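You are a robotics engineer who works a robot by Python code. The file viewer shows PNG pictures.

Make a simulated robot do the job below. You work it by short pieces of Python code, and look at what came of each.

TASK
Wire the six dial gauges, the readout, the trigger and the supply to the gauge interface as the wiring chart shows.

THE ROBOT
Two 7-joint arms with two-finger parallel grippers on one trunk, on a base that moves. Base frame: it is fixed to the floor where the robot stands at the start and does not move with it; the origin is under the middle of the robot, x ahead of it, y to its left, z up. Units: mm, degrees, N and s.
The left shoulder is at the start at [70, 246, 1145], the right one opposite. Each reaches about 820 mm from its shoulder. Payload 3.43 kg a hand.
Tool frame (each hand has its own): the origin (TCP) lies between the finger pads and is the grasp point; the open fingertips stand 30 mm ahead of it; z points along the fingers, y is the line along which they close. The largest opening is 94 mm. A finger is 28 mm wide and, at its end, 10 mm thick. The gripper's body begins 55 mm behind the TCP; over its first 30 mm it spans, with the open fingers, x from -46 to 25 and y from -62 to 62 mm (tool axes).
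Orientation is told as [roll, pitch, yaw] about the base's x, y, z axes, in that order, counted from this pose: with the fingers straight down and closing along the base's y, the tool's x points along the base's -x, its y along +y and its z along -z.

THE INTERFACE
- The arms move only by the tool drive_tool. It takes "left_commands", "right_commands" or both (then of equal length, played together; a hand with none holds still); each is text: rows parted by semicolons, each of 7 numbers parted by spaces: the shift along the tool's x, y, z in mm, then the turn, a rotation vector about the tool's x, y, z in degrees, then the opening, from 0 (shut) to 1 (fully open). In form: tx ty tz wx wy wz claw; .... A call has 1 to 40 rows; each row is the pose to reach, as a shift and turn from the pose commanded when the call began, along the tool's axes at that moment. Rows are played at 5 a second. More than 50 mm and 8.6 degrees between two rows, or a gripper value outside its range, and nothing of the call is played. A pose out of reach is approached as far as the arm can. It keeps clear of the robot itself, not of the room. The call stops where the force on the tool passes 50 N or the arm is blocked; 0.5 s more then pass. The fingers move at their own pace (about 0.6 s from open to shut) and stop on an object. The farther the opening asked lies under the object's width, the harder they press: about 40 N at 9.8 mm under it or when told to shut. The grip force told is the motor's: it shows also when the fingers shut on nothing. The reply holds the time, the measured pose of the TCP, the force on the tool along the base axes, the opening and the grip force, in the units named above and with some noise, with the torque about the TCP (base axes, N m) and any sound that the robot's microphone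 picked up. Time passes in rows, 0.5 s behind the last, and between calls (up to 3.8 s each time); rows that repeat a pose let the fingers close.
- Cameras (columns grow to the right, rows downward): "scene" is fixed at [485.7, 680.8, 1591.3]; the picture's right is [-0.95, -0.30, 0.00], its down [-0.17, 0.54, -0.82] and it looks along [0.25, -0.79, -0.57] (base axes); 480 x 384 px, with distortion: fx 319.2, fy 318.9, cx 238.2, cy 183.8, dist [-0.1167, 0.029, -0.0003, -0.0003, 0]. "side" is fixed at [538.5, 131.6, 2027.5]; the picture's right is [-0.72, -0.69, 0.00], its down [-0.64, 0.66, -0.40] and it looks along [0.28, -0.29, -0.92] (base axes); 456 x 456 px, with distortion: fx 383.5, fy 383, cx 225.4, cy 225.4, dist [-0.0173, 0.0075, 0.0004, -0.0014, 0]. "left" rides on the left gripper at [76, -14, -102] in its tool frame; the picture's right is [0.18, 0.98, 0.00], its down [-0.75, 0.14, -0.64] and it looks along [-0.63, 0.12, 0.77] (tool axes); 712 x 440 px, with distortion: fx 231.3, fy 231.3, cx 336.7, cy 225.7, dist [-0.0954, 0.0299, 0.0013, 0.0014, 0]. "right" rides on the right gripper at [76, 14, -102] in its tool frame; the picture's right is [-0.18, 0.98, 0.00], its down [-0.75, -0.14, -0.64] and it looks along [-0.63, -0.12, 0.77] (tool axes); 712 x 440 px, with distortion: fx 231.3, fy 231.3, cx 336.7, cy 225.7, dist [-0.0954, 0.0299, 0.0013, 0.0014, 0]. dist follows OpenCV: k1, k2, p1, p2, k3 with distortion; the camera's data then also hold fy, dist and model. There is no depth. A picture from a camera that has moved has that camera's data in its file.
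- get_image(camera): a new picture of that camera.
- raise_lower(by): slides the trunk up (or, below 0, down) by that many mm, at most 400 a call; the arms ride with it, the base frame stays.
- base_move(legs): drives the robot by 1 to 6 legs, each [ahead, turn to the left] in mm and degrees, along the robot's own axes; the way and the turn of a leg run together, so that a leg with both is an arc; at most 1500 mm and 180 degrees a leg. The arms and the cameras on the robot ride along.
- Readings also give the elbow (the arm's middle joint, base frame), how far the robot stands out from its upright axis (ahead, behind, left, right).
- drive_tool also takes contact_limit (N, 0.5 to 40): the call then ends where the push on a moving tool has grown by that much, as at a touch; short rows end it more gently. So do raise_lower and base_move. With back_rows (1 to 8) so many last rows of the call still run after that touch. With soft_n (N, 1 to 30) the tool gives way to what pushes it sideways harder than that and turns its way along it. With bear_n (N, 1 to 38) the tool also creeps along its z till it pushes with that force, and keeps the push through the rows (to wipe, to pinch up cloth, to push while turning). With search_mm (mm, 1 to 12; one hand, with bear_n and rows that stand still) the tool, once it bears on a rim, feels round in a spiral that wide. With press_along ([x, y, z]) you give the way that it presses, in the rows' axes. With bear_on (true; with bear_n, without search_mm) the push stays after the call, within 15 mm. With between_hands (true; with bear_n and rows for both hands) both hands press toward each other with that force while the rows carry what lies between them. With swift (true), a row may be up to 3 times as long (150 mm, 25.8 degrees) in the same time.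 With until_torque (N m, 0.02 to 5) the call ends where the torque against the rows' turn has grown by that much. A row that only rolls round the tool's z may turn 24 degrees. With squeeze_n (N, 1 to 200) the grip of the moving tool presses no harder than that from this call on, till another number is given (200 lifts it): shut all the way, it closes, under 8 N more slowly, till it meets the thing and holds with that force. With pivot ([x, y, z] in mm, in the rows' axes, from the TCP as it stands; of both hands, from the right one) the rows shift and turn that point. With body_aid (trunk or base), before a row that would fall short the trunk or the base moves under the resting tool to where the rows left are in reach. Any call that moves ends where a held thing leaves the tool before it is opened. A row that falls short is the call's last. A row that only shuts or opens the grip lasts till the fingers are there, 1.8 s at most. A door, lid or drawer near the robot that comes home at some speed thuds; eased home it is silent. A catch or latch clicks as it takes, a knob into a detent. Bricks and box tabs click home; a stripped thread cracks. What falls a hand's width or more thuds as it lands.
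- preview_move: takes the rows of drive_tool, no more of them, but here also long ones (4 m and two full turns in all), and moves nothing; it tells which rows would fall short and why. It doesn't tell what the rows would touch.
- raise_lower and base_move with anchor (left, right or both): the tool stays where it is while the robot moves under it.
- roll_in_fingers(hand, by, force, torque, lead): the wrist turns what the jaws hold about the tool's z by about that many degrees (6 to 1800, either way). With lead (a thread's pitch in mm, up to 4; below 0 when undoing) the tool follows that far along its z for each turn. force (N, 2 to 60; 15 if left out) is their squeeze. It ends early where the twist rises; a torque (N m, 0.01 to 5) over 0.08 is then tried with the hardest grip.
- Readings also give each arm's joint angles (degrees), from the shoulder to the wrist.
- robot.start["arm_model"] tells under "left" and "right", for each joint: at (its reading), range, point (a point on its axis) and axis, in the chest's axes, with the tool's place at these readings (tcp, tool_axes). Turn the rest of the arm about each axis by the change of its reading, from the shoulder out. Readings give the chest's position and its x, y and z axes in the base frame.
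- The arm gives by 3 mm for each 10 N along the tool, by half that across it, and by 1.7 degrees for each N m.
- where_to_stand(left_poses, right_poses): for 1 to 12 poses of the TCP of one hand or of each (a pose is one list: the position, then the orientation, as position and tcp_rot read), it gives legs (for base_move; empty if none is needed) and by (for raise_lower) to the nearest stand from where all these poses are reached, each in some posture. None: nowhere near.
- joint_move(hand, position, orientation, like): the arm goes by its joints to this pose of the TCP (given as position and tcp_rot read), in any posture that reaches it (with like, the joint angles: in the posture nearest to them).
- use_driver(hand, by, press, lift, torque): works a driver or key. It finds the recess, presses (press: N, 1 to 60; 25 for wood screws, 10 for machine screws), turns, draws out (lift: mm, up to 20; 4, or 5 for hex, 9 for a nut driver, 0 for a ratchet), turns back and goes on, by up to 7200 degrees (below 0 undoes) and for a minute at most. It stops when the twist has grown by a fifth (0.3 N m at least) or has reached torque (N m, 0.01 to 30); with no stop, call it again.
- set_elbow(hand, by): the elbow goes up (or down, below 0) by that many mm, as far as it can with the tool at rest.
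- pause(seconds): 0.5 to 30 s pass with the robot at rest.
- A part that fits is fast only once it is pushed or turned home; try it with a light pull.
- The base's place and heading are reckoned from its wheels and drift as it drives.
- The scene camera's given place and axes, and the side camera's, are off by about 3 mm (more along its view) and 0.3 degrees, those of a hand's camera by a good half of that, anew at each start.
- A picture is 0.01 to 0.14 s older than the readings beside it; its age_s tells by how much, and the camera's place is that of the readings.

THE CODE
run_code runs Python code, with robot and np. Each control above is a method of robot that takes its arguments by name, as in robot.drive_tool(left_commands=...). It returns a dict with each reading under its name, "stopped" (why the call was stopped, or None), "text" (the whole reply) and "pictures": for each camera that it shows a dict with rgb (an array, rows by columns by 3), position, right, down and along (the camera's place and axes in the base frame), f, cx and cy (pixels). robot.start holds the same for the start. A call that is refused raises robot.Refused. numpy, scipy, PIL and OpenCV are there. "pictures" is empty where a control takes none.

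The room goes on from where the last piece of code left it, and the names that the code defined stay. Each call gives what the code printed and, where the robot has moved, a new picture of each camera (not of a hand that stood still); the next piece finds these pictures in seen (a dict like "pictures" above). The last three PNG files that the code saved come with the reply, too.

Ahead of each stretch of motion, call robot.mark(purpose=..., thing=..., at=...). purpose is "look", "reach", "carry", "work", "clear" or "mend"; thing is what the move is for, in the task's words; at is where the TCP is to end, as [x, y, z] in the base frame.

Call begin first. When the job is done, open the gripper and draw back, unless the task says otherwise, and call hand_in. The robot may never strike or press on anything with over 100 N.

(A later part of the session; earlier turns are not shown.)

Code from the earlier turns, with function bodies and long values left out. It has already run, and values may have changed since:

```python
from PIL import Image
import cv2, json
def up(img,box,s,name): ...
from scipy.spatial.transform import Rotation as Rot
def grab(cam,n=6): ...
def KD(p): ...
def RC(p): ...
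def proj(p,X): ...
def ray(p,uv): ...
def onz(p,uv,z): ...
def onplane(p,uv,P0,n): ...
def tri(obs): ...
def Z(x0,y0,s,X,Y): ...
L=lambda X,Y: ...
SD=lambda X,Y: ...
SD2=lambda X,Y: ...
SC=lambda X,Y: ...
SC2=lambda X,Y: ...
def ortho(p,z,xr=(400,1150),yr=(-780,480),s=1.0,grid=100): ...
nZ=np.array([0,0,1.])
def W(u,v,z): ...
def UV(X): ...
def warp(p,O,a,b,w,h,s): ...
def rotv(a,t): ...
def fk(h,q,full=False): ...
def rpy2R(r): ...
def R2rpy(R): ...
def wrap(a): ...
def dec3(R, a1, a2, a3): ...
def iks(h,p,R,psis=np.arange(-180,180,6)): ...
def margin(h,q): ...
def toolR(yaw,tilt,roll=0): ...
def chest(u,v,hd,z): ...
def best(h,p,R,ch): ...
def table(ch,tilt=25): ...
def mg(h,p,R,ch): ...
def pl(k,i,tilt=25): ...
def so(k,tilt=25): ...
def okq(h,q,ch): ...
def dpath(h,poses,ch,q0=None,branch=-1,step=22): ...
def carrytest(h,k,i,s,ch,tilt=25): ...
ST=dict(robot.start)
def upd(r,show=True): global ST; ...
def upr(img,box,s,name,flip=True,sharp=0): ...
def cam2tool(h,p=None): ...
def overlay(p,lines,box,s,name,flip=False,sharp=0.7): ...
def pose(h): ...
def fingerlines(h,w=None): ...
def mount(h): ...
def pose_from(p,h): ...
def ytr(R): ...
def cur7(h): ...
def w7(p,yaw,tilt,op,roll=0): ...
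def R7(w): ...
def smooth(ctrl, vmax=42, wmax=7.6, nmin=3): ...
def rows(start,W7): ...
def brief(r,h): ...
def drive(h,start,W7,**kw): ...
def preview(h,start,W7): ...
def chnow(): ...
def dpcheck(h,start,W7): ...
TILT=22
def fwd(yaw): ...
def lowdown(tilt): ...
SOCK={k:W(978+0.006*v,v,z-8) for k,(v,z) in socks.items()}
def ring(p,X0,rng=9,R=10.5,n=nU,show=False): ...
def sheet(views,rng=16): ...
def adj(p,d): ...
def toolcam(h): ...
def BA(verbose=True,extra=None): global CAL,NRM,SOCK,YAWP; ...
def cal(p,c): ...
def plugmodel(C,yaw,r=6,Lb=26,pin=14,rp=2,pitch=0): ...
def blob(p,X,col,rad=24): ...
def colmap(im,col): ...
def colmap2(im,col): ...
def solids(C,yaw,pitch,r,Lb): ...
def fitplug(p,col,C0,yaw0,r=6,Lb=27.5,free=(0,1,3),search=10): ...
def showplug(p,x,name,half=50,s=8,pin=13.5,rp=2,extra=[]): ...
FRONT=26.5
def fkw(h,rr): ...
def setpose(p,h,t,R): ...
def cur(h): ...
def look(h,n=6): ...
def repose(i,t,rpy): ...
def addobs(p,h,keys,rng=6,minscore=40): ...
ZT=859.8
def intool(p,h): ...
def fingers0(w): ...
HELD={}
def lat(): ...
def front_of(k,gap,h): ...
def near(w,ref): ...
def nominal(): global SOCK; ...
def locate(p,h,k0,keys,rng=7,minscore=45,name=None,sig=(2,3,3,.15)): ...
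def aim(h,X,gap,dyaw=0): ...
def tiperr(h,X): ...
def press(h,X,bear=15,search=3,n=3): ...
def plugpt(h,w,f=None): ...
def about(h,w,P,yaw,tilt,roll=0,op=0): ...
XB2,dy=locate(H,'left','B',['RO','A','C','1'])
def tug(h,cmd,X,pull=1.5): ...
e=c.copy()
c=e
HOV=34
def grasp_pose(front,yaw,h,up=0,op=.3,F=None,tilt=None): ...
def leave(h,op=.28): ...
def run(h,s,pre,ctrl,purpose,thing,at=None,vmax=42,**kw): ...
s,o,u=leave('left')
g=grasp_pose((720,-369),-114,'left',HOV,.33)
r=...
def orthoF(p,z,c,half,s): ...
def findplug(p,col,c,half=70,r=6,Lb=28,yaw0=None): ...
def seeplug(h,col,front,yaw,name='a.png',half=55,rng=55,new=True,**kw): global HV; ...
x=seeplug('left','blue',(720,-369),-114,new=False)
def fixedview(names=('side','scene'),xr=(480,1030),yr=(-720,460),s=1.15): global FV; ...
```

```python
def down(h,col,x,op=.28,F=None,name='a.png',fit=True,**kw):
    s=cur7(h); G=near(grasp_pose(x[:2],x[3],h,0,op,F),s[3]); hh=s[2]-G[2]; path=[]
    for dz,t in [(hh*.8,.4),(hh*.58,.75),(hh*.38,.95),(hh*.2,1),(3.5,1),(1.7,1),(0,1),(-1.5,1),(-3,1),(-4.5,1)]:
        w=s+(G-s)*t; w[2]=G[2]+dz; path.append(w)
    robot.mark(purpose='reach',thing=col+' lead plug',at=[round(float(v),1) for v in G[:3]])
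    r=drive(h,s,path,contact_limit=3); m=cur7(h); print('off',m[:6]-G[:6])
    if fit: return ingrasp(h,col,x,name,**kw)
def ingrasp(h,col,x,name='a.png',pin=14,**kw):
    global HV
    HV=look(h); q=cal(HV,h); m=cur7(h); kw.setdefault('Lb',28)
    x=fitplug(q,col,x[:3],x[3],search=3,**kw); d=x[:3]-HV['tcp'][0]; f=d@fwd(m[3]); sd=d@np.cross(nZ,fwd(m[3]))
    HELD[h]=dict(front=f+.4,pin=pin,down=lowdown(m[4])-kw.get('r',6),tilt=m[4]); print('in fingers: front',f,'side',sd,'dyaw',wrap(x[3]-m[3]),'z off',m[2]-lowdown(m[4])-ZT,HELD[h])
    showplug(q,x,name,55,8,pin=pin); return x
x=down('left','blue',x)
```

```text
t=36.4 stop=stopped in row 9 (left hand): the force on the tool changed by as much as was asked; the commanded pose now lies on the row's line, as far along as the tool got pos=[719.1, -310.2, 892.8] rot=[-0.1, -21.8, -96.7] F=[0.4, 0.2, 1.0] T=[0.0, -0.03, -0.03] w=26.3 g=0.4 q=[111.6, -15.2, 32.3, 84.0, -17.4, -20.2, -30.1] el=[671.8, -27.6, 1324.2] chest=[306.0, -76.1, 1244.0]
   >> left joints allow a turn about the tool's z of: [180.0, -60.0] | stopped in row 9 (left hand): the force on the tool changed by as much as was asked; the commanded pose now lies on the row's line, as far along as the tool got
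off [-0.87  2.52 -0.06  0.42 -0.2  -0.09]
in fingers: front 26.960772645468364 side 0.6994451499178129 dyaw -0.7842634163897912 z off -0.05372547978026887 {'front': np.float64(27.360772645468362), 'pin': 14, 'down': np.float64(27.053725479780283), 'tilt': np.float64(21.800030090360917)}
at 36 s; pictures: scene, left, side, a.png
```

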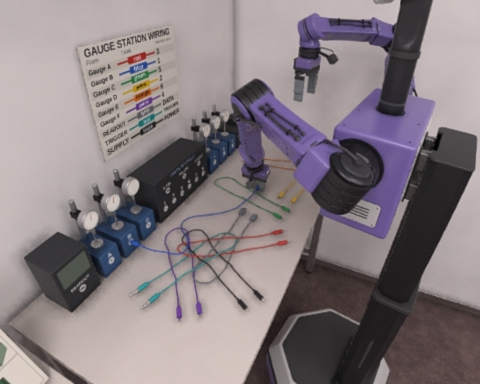

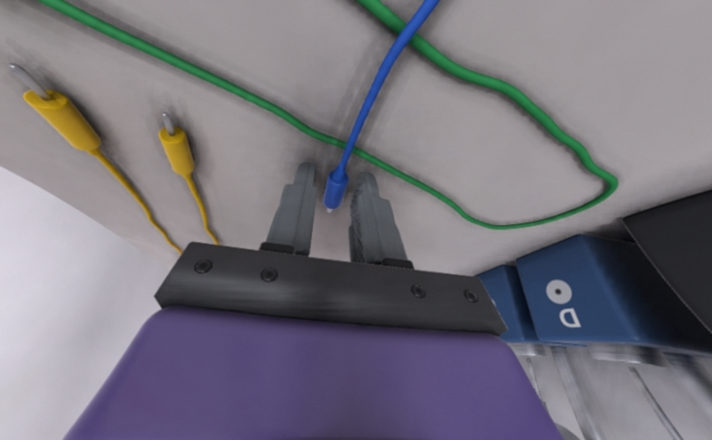

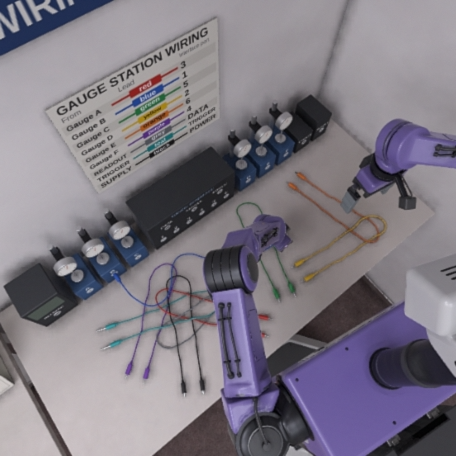

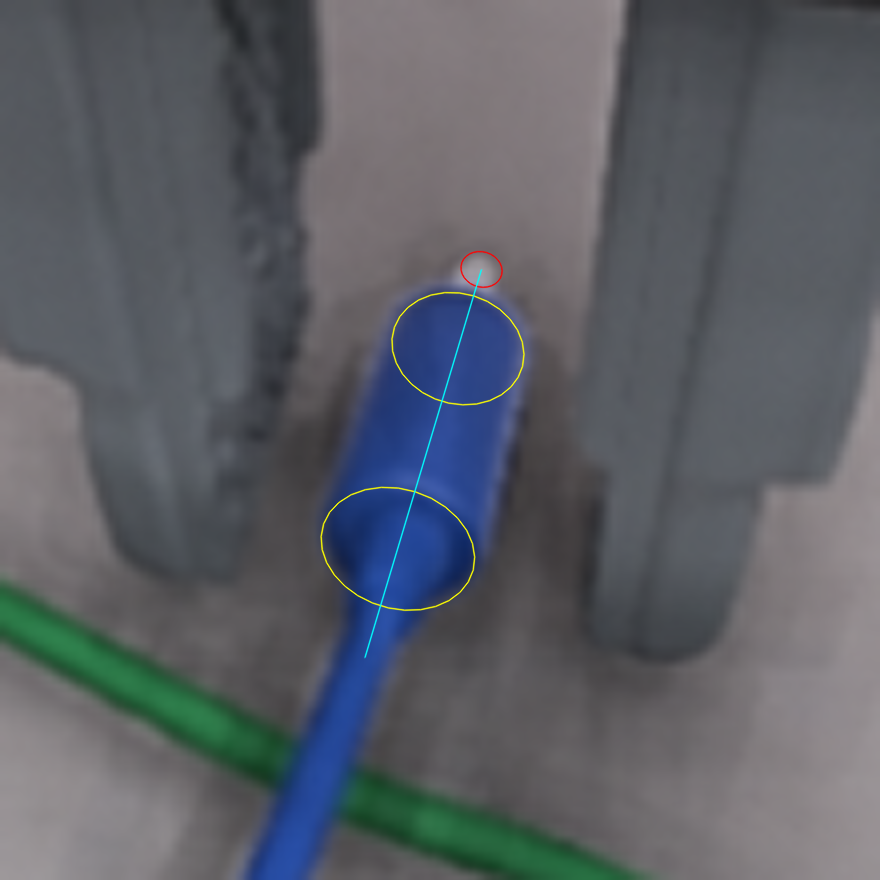

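```python
def carry(h,k,vias,keys,thing,gap=11,vmax=36,lift=65,name='a.png',back=35):
    global XS,DY,HV
    s=cur7(h); c=s.copy(); c[6]=0; g=HELD[h]; e=front_of(k,gap,h)
    ctrl=[c,w7(c[:3]+[0,0,lift],c[3],g['tilt'],0)]+[w7(p,y,g['tilt'],0) for p,y in vias]; e=near(e,ctrl[-1][3])
    ctrl+=[w7(e[:3]-NRM*back+[0,0,8],e[3],g['tilt'],0),e]
    r=run(h,s,[c] if s[6]>0 else [],ctrl,'carry',thing,at=front_of(k,-g['pin'],h)[:3],vmax=vmax)
    if r and not r['stopped']: sight(h,k,keys,name)
    return r
def sight(h,k,keys,name='a.png',r=6,Lb=28):
    global XS,DY,HV
    HV=look(h); XS,DY=locate(HV,h,k,keys,name='b.png'); print('tip in/left/up',tiperr(h,XS)); g=HELD[h]
    q=cal(setpose(HV,h,np.zeros(3),toolR(0,g['tilt'])),h); showplug(q,np.array([g['front'],g.get('side',0),-g['down'],0,0,g.get('r',6),g.get('Lb',28)]),name,40,8,pin=g['pin'])
r=carry('left','1',[(W(800,-150,1000),-70),(W(850,40,990),-20)],['B','C','2','3','4','TRIG','DATA'],'blue lead plug to port 1')
```

```text
preview 19 rows: every row is in reach
t=40.8 stop=None pos=[927.4, -42.6, 931.0] rot=[-0.2, -22.0, -8.2] F=[-0.7, -0.6, -0.7] T=[0.03, 0.05, 0.02] w=11.6 g=39.7 q=[124.7, -10.9, -2.2, 95.3, 11.6, -9.4, 11.7] el=[669.5, 12.5, 1384.7] chest=[306.2, -76.0, 1244.1]
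   >> left joints allow a turn about the tool's z of: [260.0, -100.0]
landed off by [ 2.25  0.32 -0.65 -0.28  0.2  -0.19]
locate 1 from ['B', 'C', '2', '3', '4', 'TRIG'] du dv dz dyaw [ 1.49 -0.07 -0.01 -0.02] sd [0.17 0.15 0.12 0.08] res px [ 0.16 -0.04 -0.1   0.18 -0.04  0.06 -0.03  0.03 -0.02 -0.07  0.06 -0.13]
tip in/left/up [-10.22   0.42  -0.5 ]
at 41 s; pictures: scene, left, side, b.png, a.png
```

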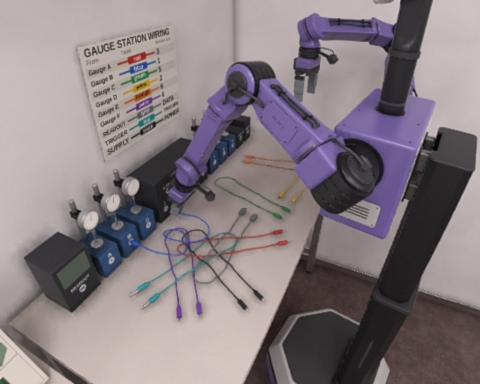

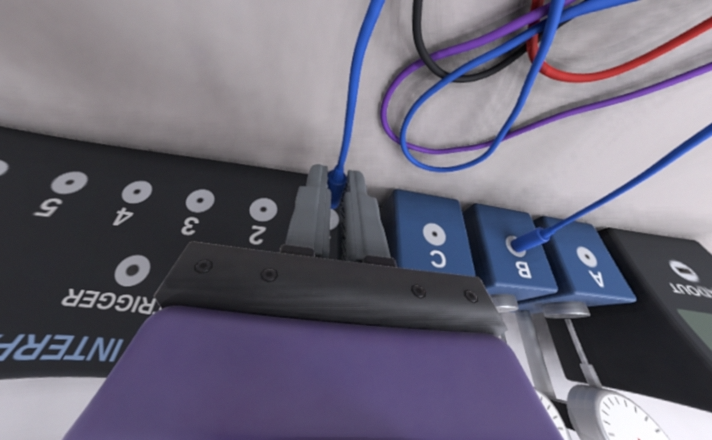

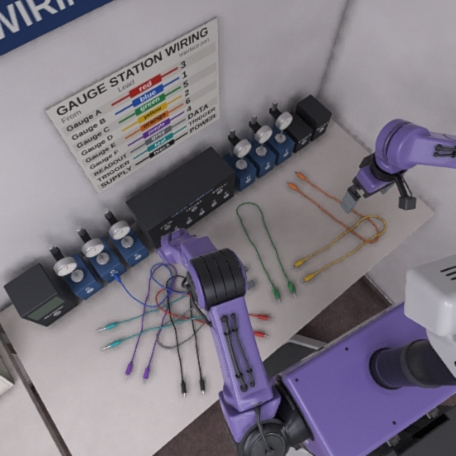

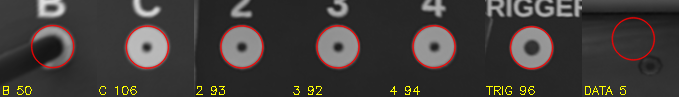

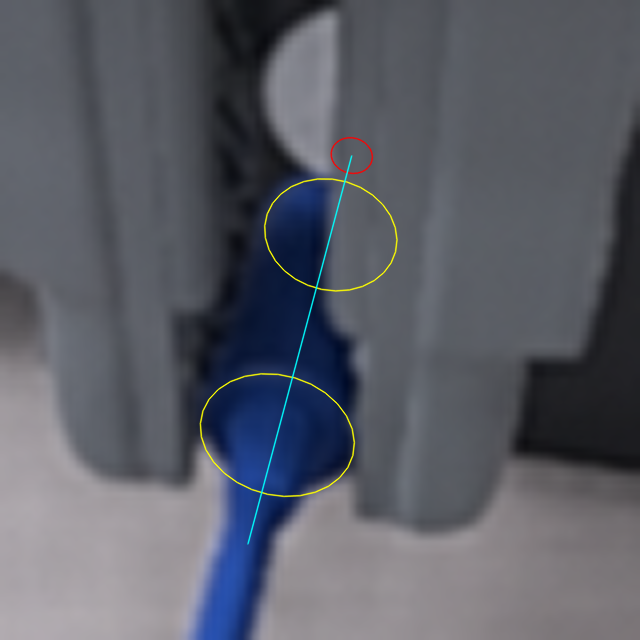

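```python
BIAS={'left':np.array([0.2,0.5]),'right':np.array([0.,0.])}; SEAT=[]
def push(h,thing,over=9,limit=21,step=3.2):
    global CMD
    g=HELD[h]; s=cur7(h); s[6]=0; corr=np.array(ST[h+'_position'])-HV['tcp'][0]
    X=XS+corr+lat()*BIAS[h][0]+nZ*BIAS[h][1]; d0=tiperr(h,X)[0]; d1=g['pin']+over
    n=int(np.ceil((d1-d0)/step)); path=[]
    for i,d in enumerate(np.linspace(d0,d1,n+1)[1:]):
        w=about(h,s,X+NRM*(d-g['pin']),YAWP+DY*.5+g.get('dyaw',0),g['tilt']+max(0,d-g['pin']+4)*.05,g.get('roll',0)); path.append(w)
    path+=[path[-1]]*2
    robot.mark(purpose='work',thing=thing,at=[round(float(v),1) for v in aim(h,XS,-g['pin'])[:3]])
    r=drive(h,s,path,contact_limit=limit); CMD=path[-1]; e=tiperr(h,XS); print('tip in/left/up',e,'mean F',r.get(h+'_mean force'))
    return r,e
def tug(h,thing,N=3,comp=.58):
    F=np.array(ST.get(h+'_mean force') if not ST['stopped'] else ST[h+'_contact_force']); g=HELD[h]
    cmd=CMD if not ST['stopped'] else cur7(h); cmd=cmd.copy(); cmd[6]=0
    Fs=F-NRM*(F@NRM); e=about(h,cmd,plugpt(h,cmd)-NRM*(N-F@NRM)*comp+Fs*.2,cmd[3],g['tilt'],cmd[5]); d0=tiperr(h,XS)[0]
    robot.mark(purpose='work',thing='light pull on '+thing,at=ST[h+'_position'])
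    r=drive(h,cmd,[cmd+(e-cmd)*t for t in (.55,1,1,1)]); F=np.array(r[h+'_mean force']); print('PULL N %.1f'%(F@NRM),F,'depth %.2f ->'%d0,tiperr(h,XS)); return F@NRM
def plugin(h,thing,**kw):
    r,e=push(h,thing,**kw)
    if e[0]>HELD[h]['pin']-1.5 and 'snap' in r['text']:
        SEAT.append((h,thing,e)); return tug(h,thing)
    print('NOT CONFIRMED')
plugin('left','blue lead plug in port 1')
```

```text
t=43.6 stop=None pos=[949.8, -47.5, 932.7] rot=[0.4, -20.8, -7.8] F=[-18.9, 5.3, -0.7] T=[0.15, 0.47, 0.05] w=11.6 g=40.2 q=[121.0, -10.9, -4.0, 86.9, 13.2, -16.6, 14.2] el=[678.7, 9.5, 1365.1] chest=[302.0, -75.3, 1244.4]
   >> left joints allow a turn about the tool's z of: [250.0, -90.0] | heard: snap
tip in/left/up [12.07 -0.61  0.34] mean F [-17.69, 4.08, -0.92]
NOT CONFIRMED
at 44 s; pictures: scene, right, left, side
```

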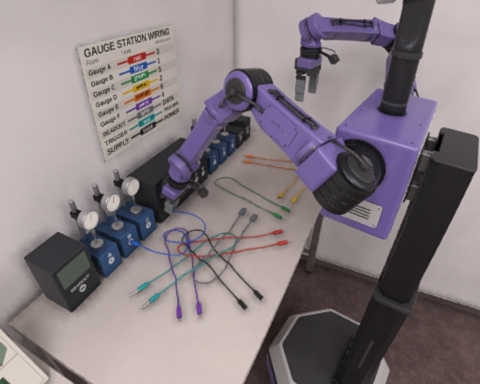

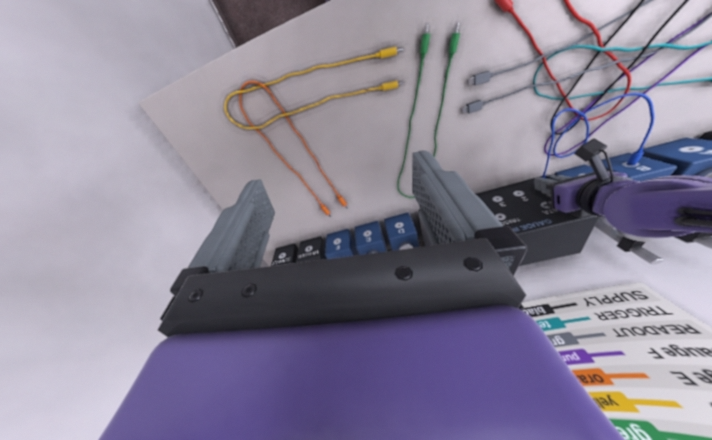

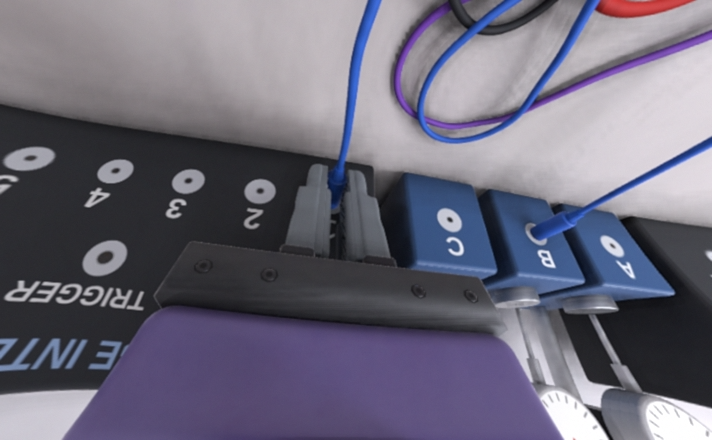

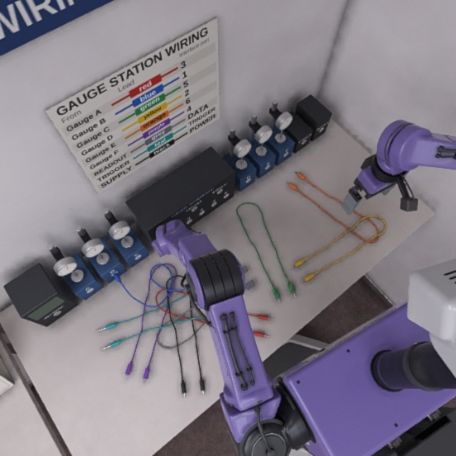

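```python
XS0=XS.copy(); sight('left','1',['C','2','3','4','TRIG','A']); print(fkw('left',ST))
```

```text
locate 1 from ['C', '2', '3', '4', 'TRIG', 'A'] du dv dz dyaw [-0.06 -0.84  0.13  0.04] sd [0.12 0.14 0.11 0.05] res px [-0.04  0.1  -0.05  0.08  0.02 -0.01  0.04 -0.05 -0.01 -0.14  0.05  0.09]
tip in/left/up [13.63  0.15  0.2 ]
(array([950.68, -46.57, 932.19]), (np.float64(-7.692371778624751), np.float64(20.924918632049934), np.float64(0.3939531845927485)))
at 44 s; pictures: b.png, a.png
```

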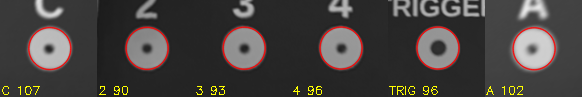

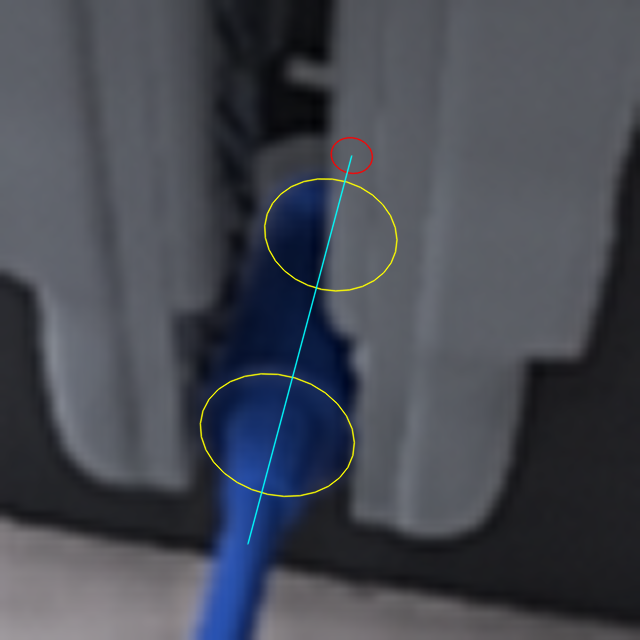

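```python
tug('left','blue lead plug in port 1')
def plugin(h,k,keys,thing,**kw):
    r,e=push(h,thing,**kw); sight(h,k,keys); e=tiperr(h,XS)
    if e[0]>HELD[h]['pin']-1.3 and 'snap' in r['text']:
        SEAT.append((h,thing,e)); return tug(h,thing)
    print('NOT CONFIRMED')
def spot(cam,col,c,yaw0=None,half=40,r=6,Lb=28,p=None):
    q=p or cal(look(cam) if cam in('left','right') else grab(cam,8),cam); f,sc=findplug(q,col,c,half,r,Lb,yaw0)
    x=fitplug(q,col,[f[0],f[1],ZT+r],f[2],search=2.5,r=r,Lb=Lb); print(cam,col,'score %.0f'%sc,x[:4]); return x
RV=cal(look('right'),'right')
g1=spot('right','green',(612,-174),157,30,p=RV); g0=spot('right','green',(590,-222),157,30,p=RV)
s,o,u=leave('left'); g=near(grasp_pose(g1[:2],g1[3],'left',HOV,.33),-200)
ctrl=[o,u,w7(W(860,60,1030),-40,TILT,.33),w7(W(740,-30,1040),-140,TILT,.33),w7(g[:3]+[0,0,55],g[3]+5,TILT,.33),g]
path=np.array([o]+list(smooth(ctrl))); preview('left',s,path); dpcheck('left',s,path);
```

```text
t=44.5 stop=None pos=[949.5, -47.4, 932.3] rot=[0.1, -21.6, -7.8] F=[2.3, 2.2, -2.7] T=[0.0, -0.01, 0.08] w=11.6 g=39.7 q=[122.0, -11.1, -3.7, 88.9, 12.8, -14.4, 13.7] el=[676.4, 12.7, 1371.1] chest=[306.3, -76.1, 1244.7]
   >> left joints allow a turn about the tool's z of: [250.0, -90.0]
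PULL N 1.4 [ 1.6   1.63 -2.16] depth 13.63 -> [13.7  -0.    0.38]
right green score 301 [ 599.67 -168.61  865.8   153.69]
right green score 304 [ 577.67 -214.77  865.8   153.33]
preview 31 rows: every row is in reach
dp margin 16.589700510395062 [  77.61   17.55   79.48   99.92  -51.46 -101.66  -75.79]
at 45 s; pictures: scene, right, side
```

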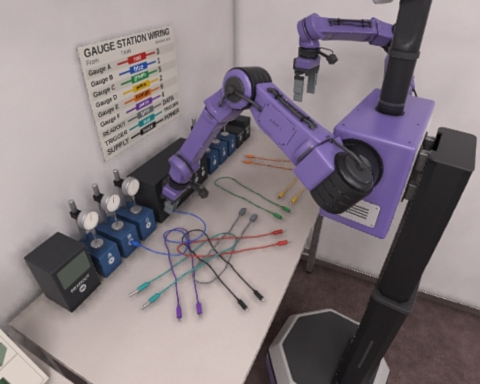

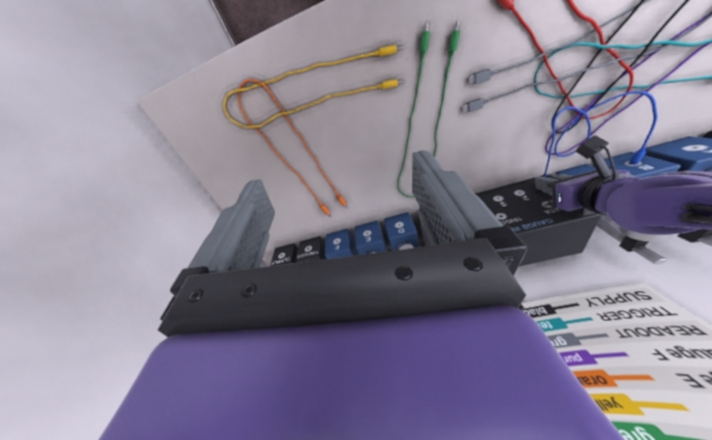

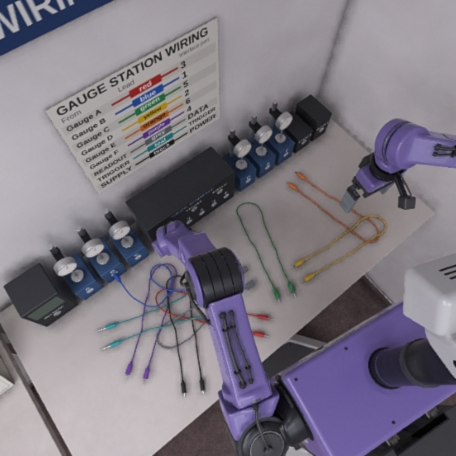

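```python
tug.__defaults__=(3,.63)
r=run('left',s,[o],ctrl,'reach','green lead, first plug',at=g[:3]-[0,0,HOV])
if r: x=seeplug('left','green',g1[:2],g1[3],rng=25)
```

```text
preview 31 rows: every row is in reach
t=51.9 stop=None pos=[620.2, -178.7, 927.4] rot=[-0.1, -21.8, 153.5] F=[0.2, 0.2, 1.5] T=[-0.03, 0.01, -0.02] w=30.5 g=0.0 q=[107.0, 4.0, 50.7, 100.8, -32.9, -68.8, -99.1] el=[715.7, 52.3, 1312.9] chest=[304.1, -75.9, 1244.2]
   >> left joints allow a turn about the tool's z of: [130.0, -130.0]
landed off by [-3.23  1.66  0.54 -0.23 -0.2  -0.09]
plug [ 598.53 -167.78  865.8   153.85    0.      6.     28.  ]
at 52 s; pictures: scene, left, side, a.png
```

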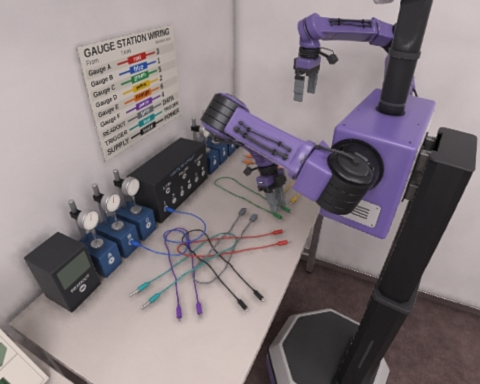

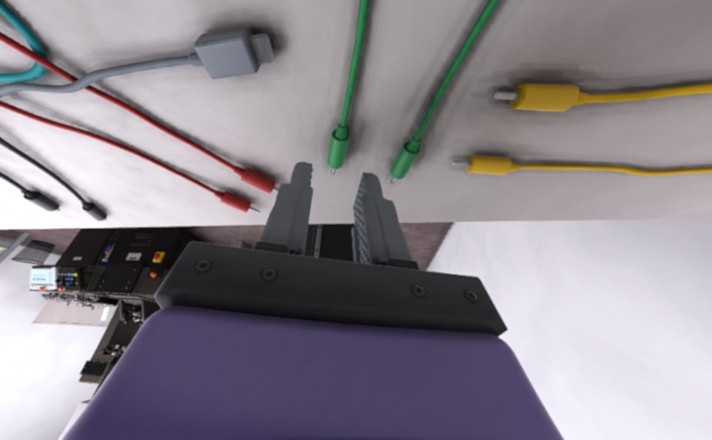

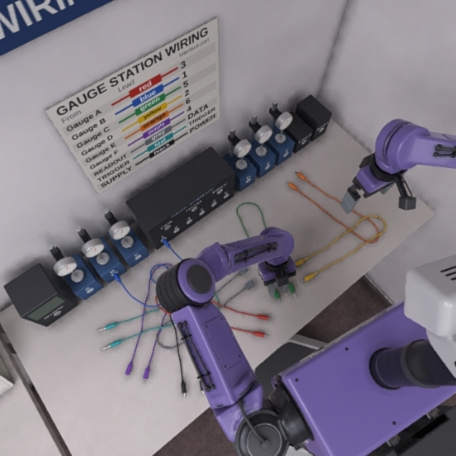

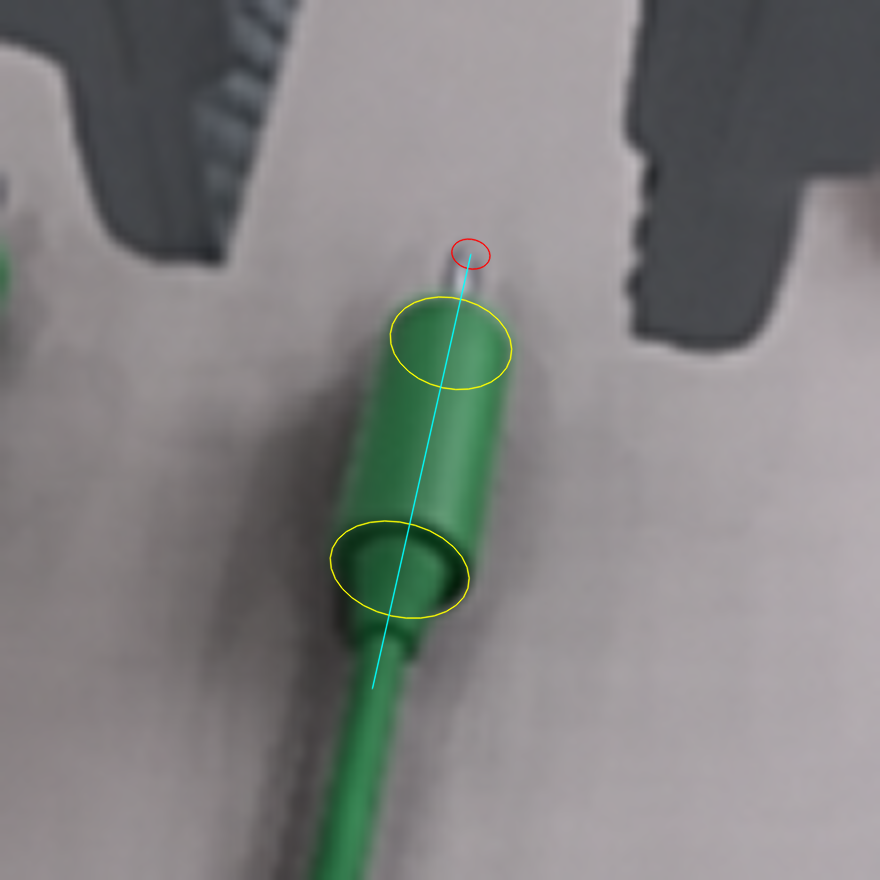

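```python
GV1=HV
x=down('left','green',x); GV2=HV
a=upr(GV1['f32'],(170,10,300,100),7,None,sharp=.7); b=upr(GV2['f32'],(130,40,260,130),7,None,sharp=.7); Image.fromarray(np.vstack([a,b])).save('b.png')
```

```text
t=54.5 stop=stopped in row 9 (left hand): the force on the tool changed by as much as was asked; the commanded pose now lies on the row's line, as far along as the tool got pos=[622.8, -180.5, 892.3] rot=[-0.1, -22.2, 153.9] F=[0.1, 0.3, 0.4] T=[-0.03, -0.01, -0.04] w=26.3 g=0.0 q=[102.4, 2.1, 48.3, 96.8, -35.4, -66.3, -100.9] el=[716.0, 42.1, 1287.3] chest=[304.3, -75.8, 1244.2]
   >> left joints allow a turn about the tool's z of: [120.0, -130.0] | stopped in row 9 (left hand): the force on the tool changed by as much as was asked; the commanded pose now lies on the row's line, as far along as the tool got
off [ 0.49 -1.03 -0.56  0.02  0.2  -0.09]
in fingers: front 26.83263750754528 side 0.36283197110702864 dyaw 0.39293376153386816 z off -0.5658894266405241 {'front': np.float64(27.232637507545277), 'pin': 14, 'down': np.float64(27.065889426640545), 'tilt': np.float64(22.200030528604483)}
at 55 s; pictures: scene, left, side, a.png, b.png
```

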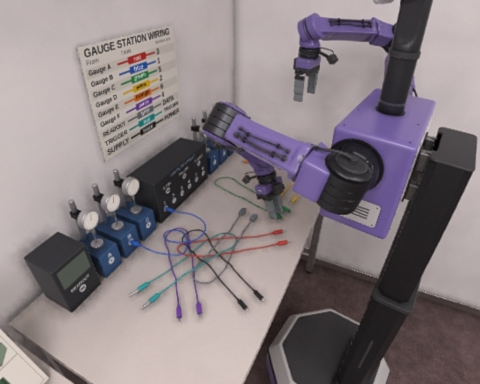

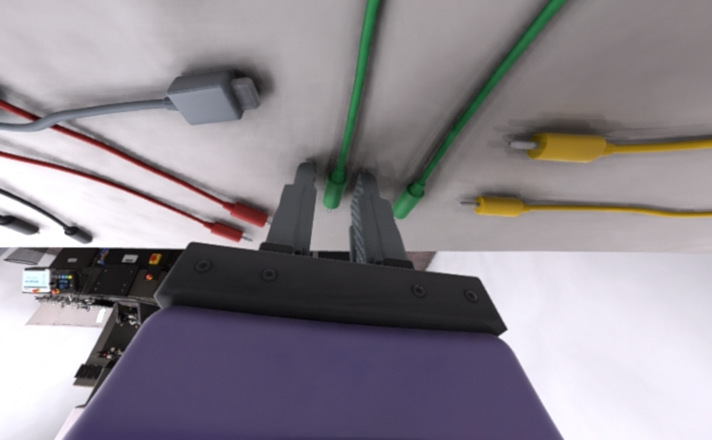

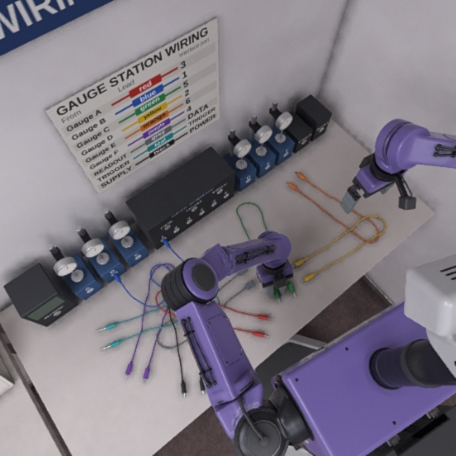

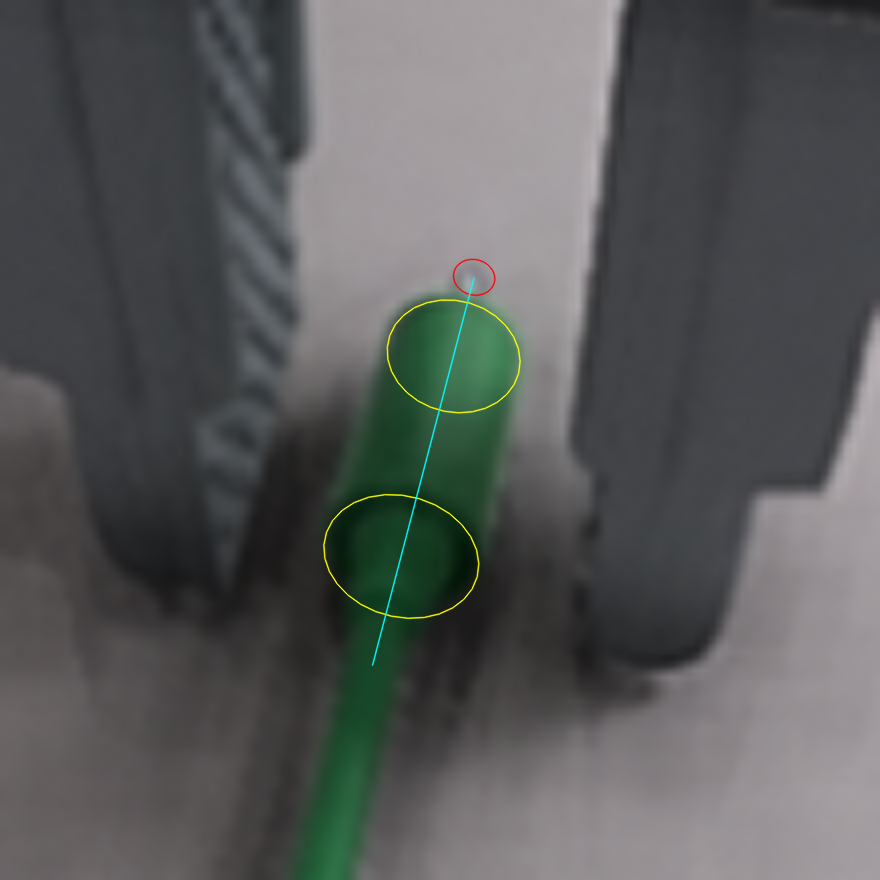

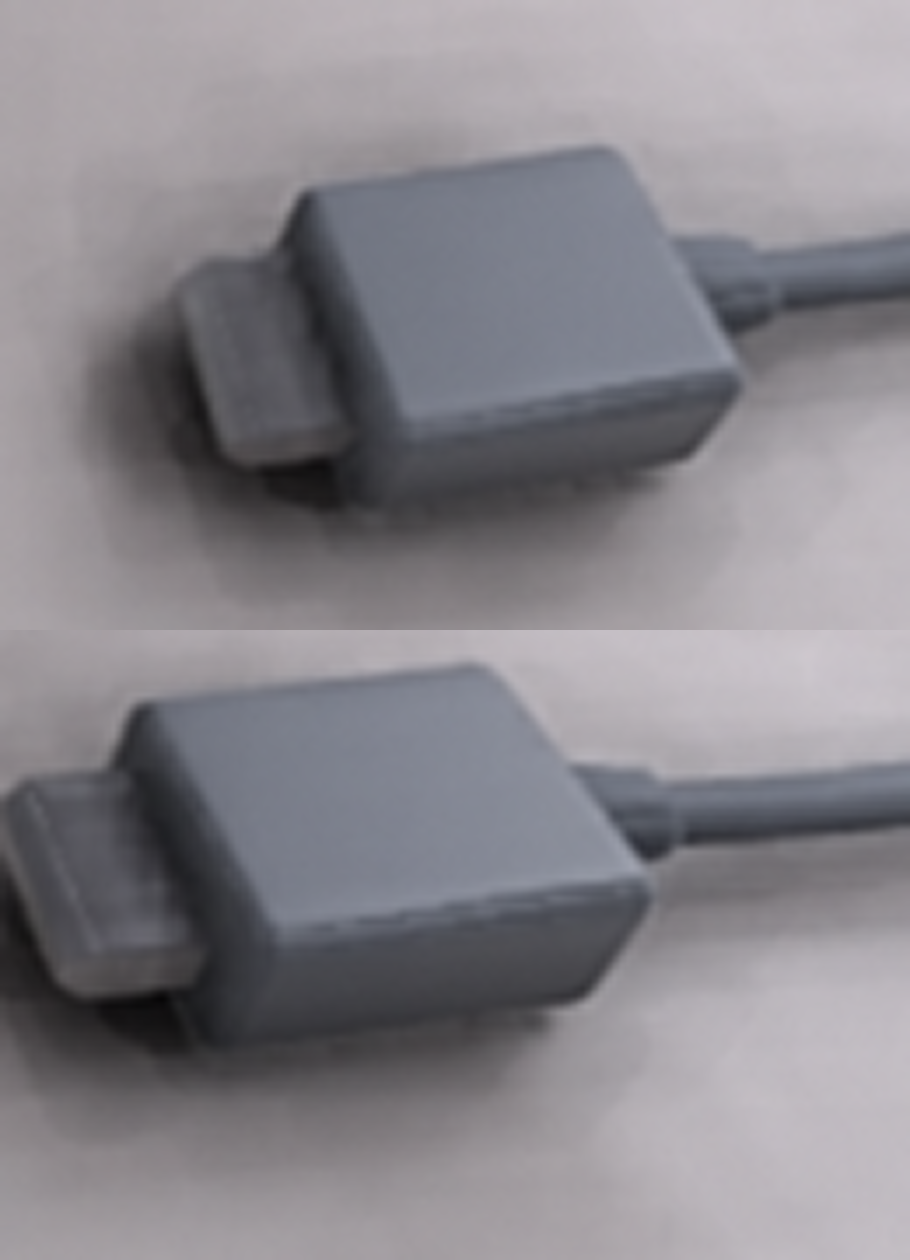

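```python
r=carry('left','C',[(W(760,-90,1020),-150),(W(850,30,1020),-60),(W(865,170,990),-15)],['RO','A','2','3','4','DATA'],'green lead plug to gauge C')
```

```text
preview 32 rows: left hand would fall short: row 27, 28, 29, 30, 31, 32 (row 27: joint 6, 7 at its end (1 is at the shoulder); short by 7.0 mm and 83.0 degrees; another posture of the arm reaches the last pose; with body_aid the robot looks for a place from which the rows are in reach)
dp margin 27.45719338188212 [  63.02   59.96  101.38   99.05 -101.06  -78.04   75.71]
at 55 s; pictures: scene, side
```

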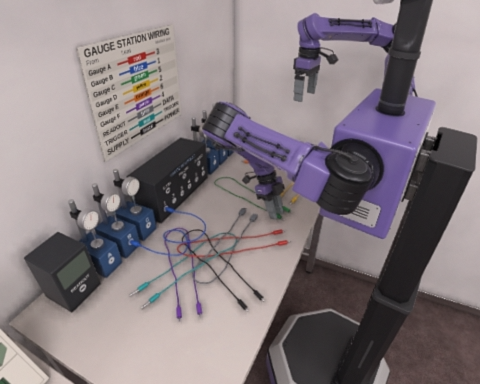

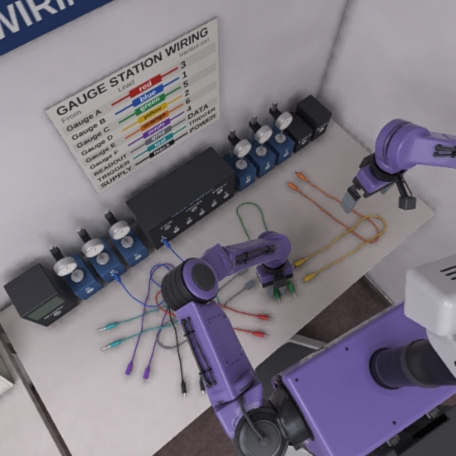

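```python
def rows(start,W7):
    p0,Rs=start[:3],R7(start); out=[]; last=np.zeros(3)
    for w in W7:
        d=Rs.T@(w[:3]-p0); rv=Rot.from_matrix(Rs.T@R7(w)).as_rotvec(degrees=True); a=np.linalg.norm(rv)
        if a>1 and np.linalg.norm(rv*(a-360)/a-last)<np.linalg.norm(rv-last): rv=rv*(a-360)/a
        last=rv; out.append(' '.join(f'{x:.2f}' for x in np.r_[d,rv])+f' {np.clip(w[6],0,1):.3f}')
    return '; '.join(out)
r=carry('left','C',[(W(760,-90,1020),-150),(W(850,30,1020),-60),(W(865,170,990),-15)],['RO','A','2','3','4','DATA'],'green lead plug to gauge C')
```

```text
preview 32 rows: every row is in reach
t=61.7 stop=None pos=[938.9, 52.1, 933.6] rot=[0.0, -22.5, -7.8] F=[-1.3, -1.2, 0.1] T=[-0.03, 0.0, 0.01] w=11.1 g=39.6 q=[126.9, 3.9, -5.4, 99.7, 8.7, -5.4, -2.3] el=[689.6, 86.9, 1392.1] chest=[304.3, -75.6, 1243.8]
   >> left joints allow a turn about the tool's z of: [250.0, -230.0]
landed off by [0.41 0.96 1.94 0.19 0.3  0.  ]
locate C from ['RO', 'A', '2', '3', 'DATA'] du dv dz dyaw [ 1.01  0.15 -0.59  0.06] sd [0.14 0.21 0.12 0.06] res px [ 0.03  0.09 -0.02  0.07 -0.04 -0.02  0.05 -0.04 -0.01 -0.06]
tip in/left/up [-11.59   1.     2.74]
at 62 s; pictures: scene, left, side, b.png, a.png
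```

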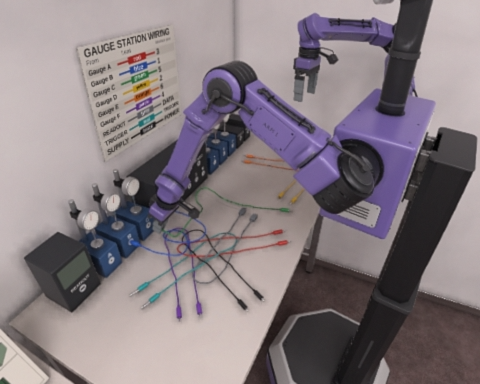

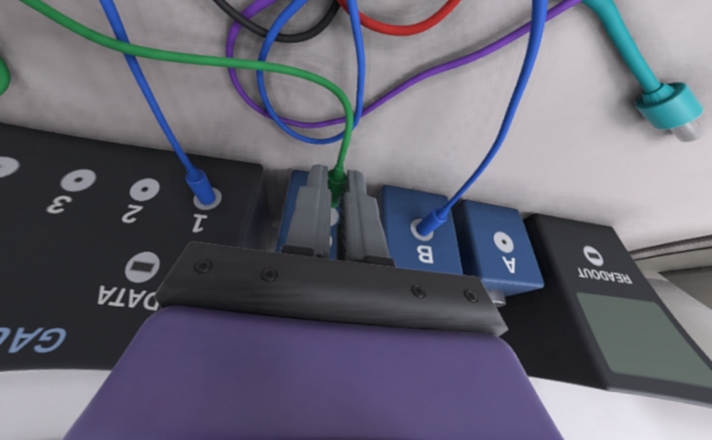

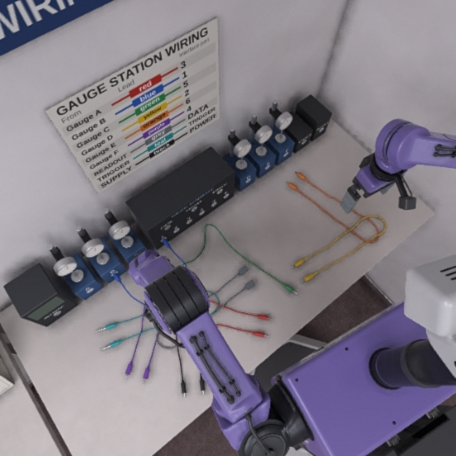

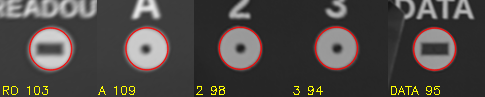

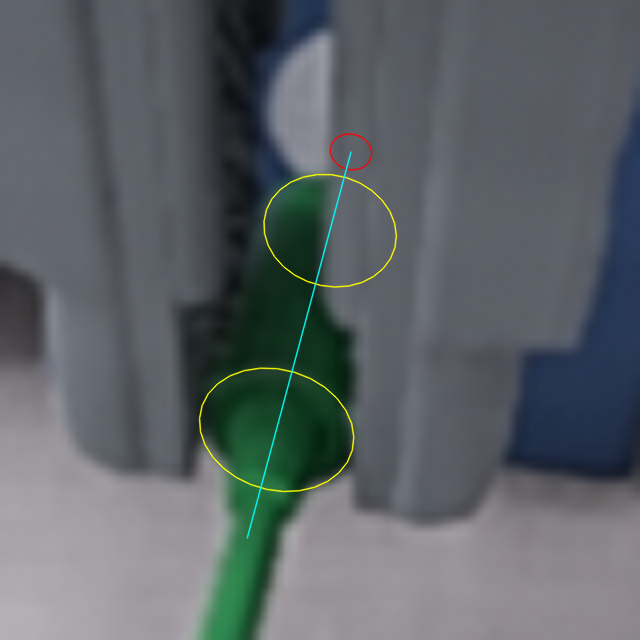

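```python
plugin('left','C',['RO','A','2','3','DATA'],'green lead plug in gauge C')
RV=cal(look('right'),'right'); g0=spot('right','green',(595,-222),157,60,p=RV)
```

```text
t=64.8 stop=None pos=[961.7, 48.2, 932.2] rot=[-0.2, -21.5, -7.7] F=[-16.5, 3.8, 3.6] T=[0.12, 0.39, 0.02] w=11.1 g=40.1 q=[123.1, 4.0, -5.5, 91.6, 10.1, -11.7, -0.4] el=[699.2, 84.2, 1377.4] chest=[302.6, -75.8, 1244.2]
   >> left joints allow a turn about the tool's z of: [240.0, -220.0] | heard: snap
tip in/left/up [11.06  0.24  0.62] mean F [-15.82, 3.4, 2.92]
locate C from ['RO', 'A', '2', '3', 'DATA'] du dv dz dyaw [-0.35 -0.09 -0.33  0.09] sd [0.11 0.2  0.12 0.05] res px [ 0.05  0.19 -0.05  0.16  0.   -0.05  0.12 -0.02 -0.12 -0.16]
tip in/left/up [12.42  0.48  0.36]
NOT CONFIRMED
right green score 324 [ 582.2  -208.24  865.8   190.72]
at 65 s; pictures: scene, right, left, side, b.png, a.png
```

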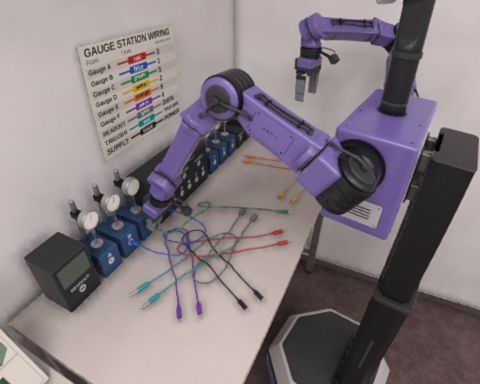

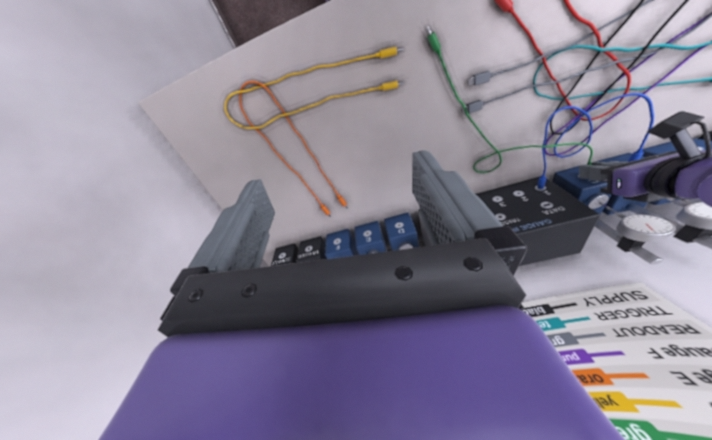

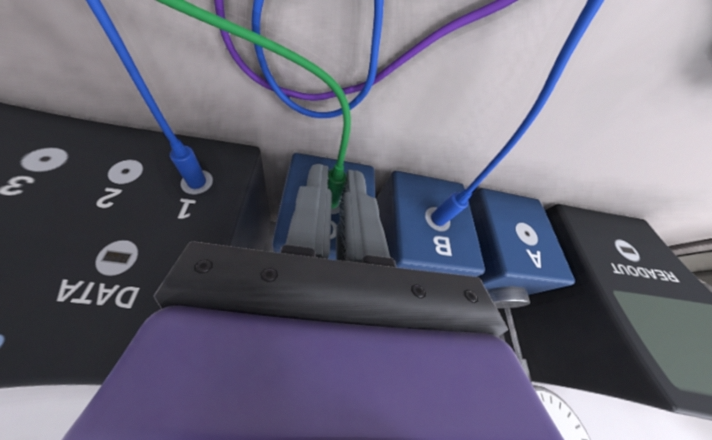

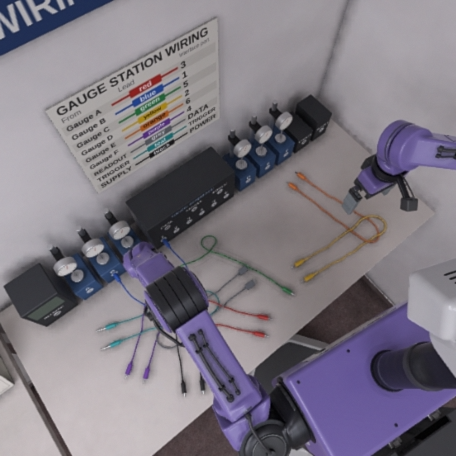

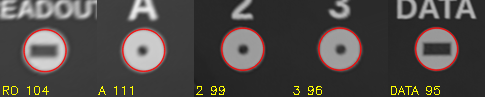

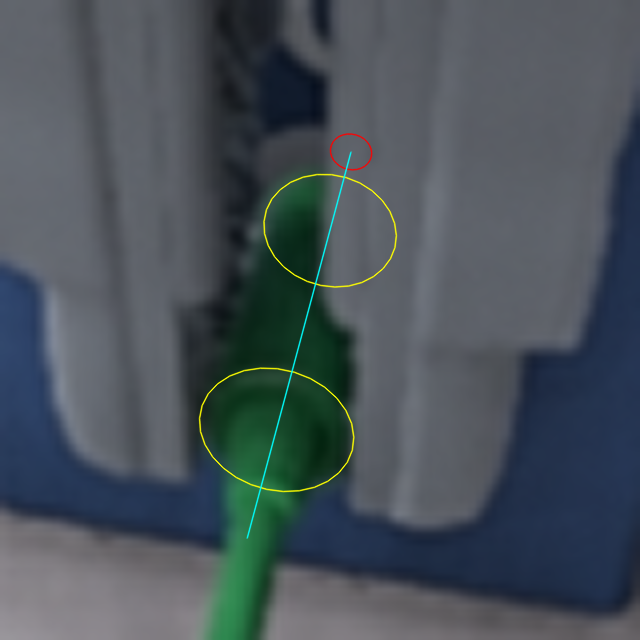

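```python
def more(h,k,keys,d=3.5,dt=1.2):
    global CMD
    c=CMD.copy(); F=np.array(ST[h+'_mean force']); Fs=F-NRM*(F@NRM)
    e=about(h,c,plugpt(h,c)+NRM*d+Fs*.25,c[3],c[4]+dt,c[5]); r=drive(h,c,[c+(e-c)*t for t in (.5,1,1,1)]); CMD=e; print(r[h+'_mean force']); sight(h,k,keys)
more('left','C',['RO','A','2','3','DATA'])
q=cal(HV,'left')
def seated(q,k,col,X=None,r=6,Lb=28):
    """how far a plugged-in plug's face stands off the panel"""
    X=SOCK[k] if X is None else X; out=[]
    return overlay(q,plugmodel(X,YAWP,r,Lb,0,2),tuple(np.r_[np.maximum(proj(q,X-NRM*12)[0]-32,0),np.maximum(proj(q,X-NRM*12)[0]-32,0)+64].astype(int)),8,None,flip=True)
d=XS-SOCK['C']; Image.fromarray(np.hstack([seated(q,k,'blue',SOCK[k]+d) for k in ('B','1')])).save('c.png')
```

```text
t=65.7 stop=None pos=[961.5, 48.3, 932.0] rot=[-0.1, -22.1, -8.1] F=[-24.3, 3.0, 2.6] T=[0.09, 0.63, -0.01] w=11.1 g=40.1 q=[123.0, 4.3, -5.4, 91.7, 9.7, -10.8, -0.9] el=[698.3, 86.9, 1376.4] chest=[300.7, -75.7, 1243.3]
   >> left joints allow a turn about the tool's z of: [240.0, -220.0]
[-22.82, 2.5, 2.89]
locate C from ['RO', 'A', '2', '3', 'DATA'] du dv dz dyaw [-0.21 -0.17 -0.37  0.03] sd [0.11 0.19 0.1  0.05] res px [ 0.02  0.04 -0.02  0.03 -0.04 -0.01 -0.02  0.02  0.06 -0.05]
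tip in/left/up [12.35  0.41  0.63]
at 66 s; pictures: scene, side, b.png, a.png, c.png
```

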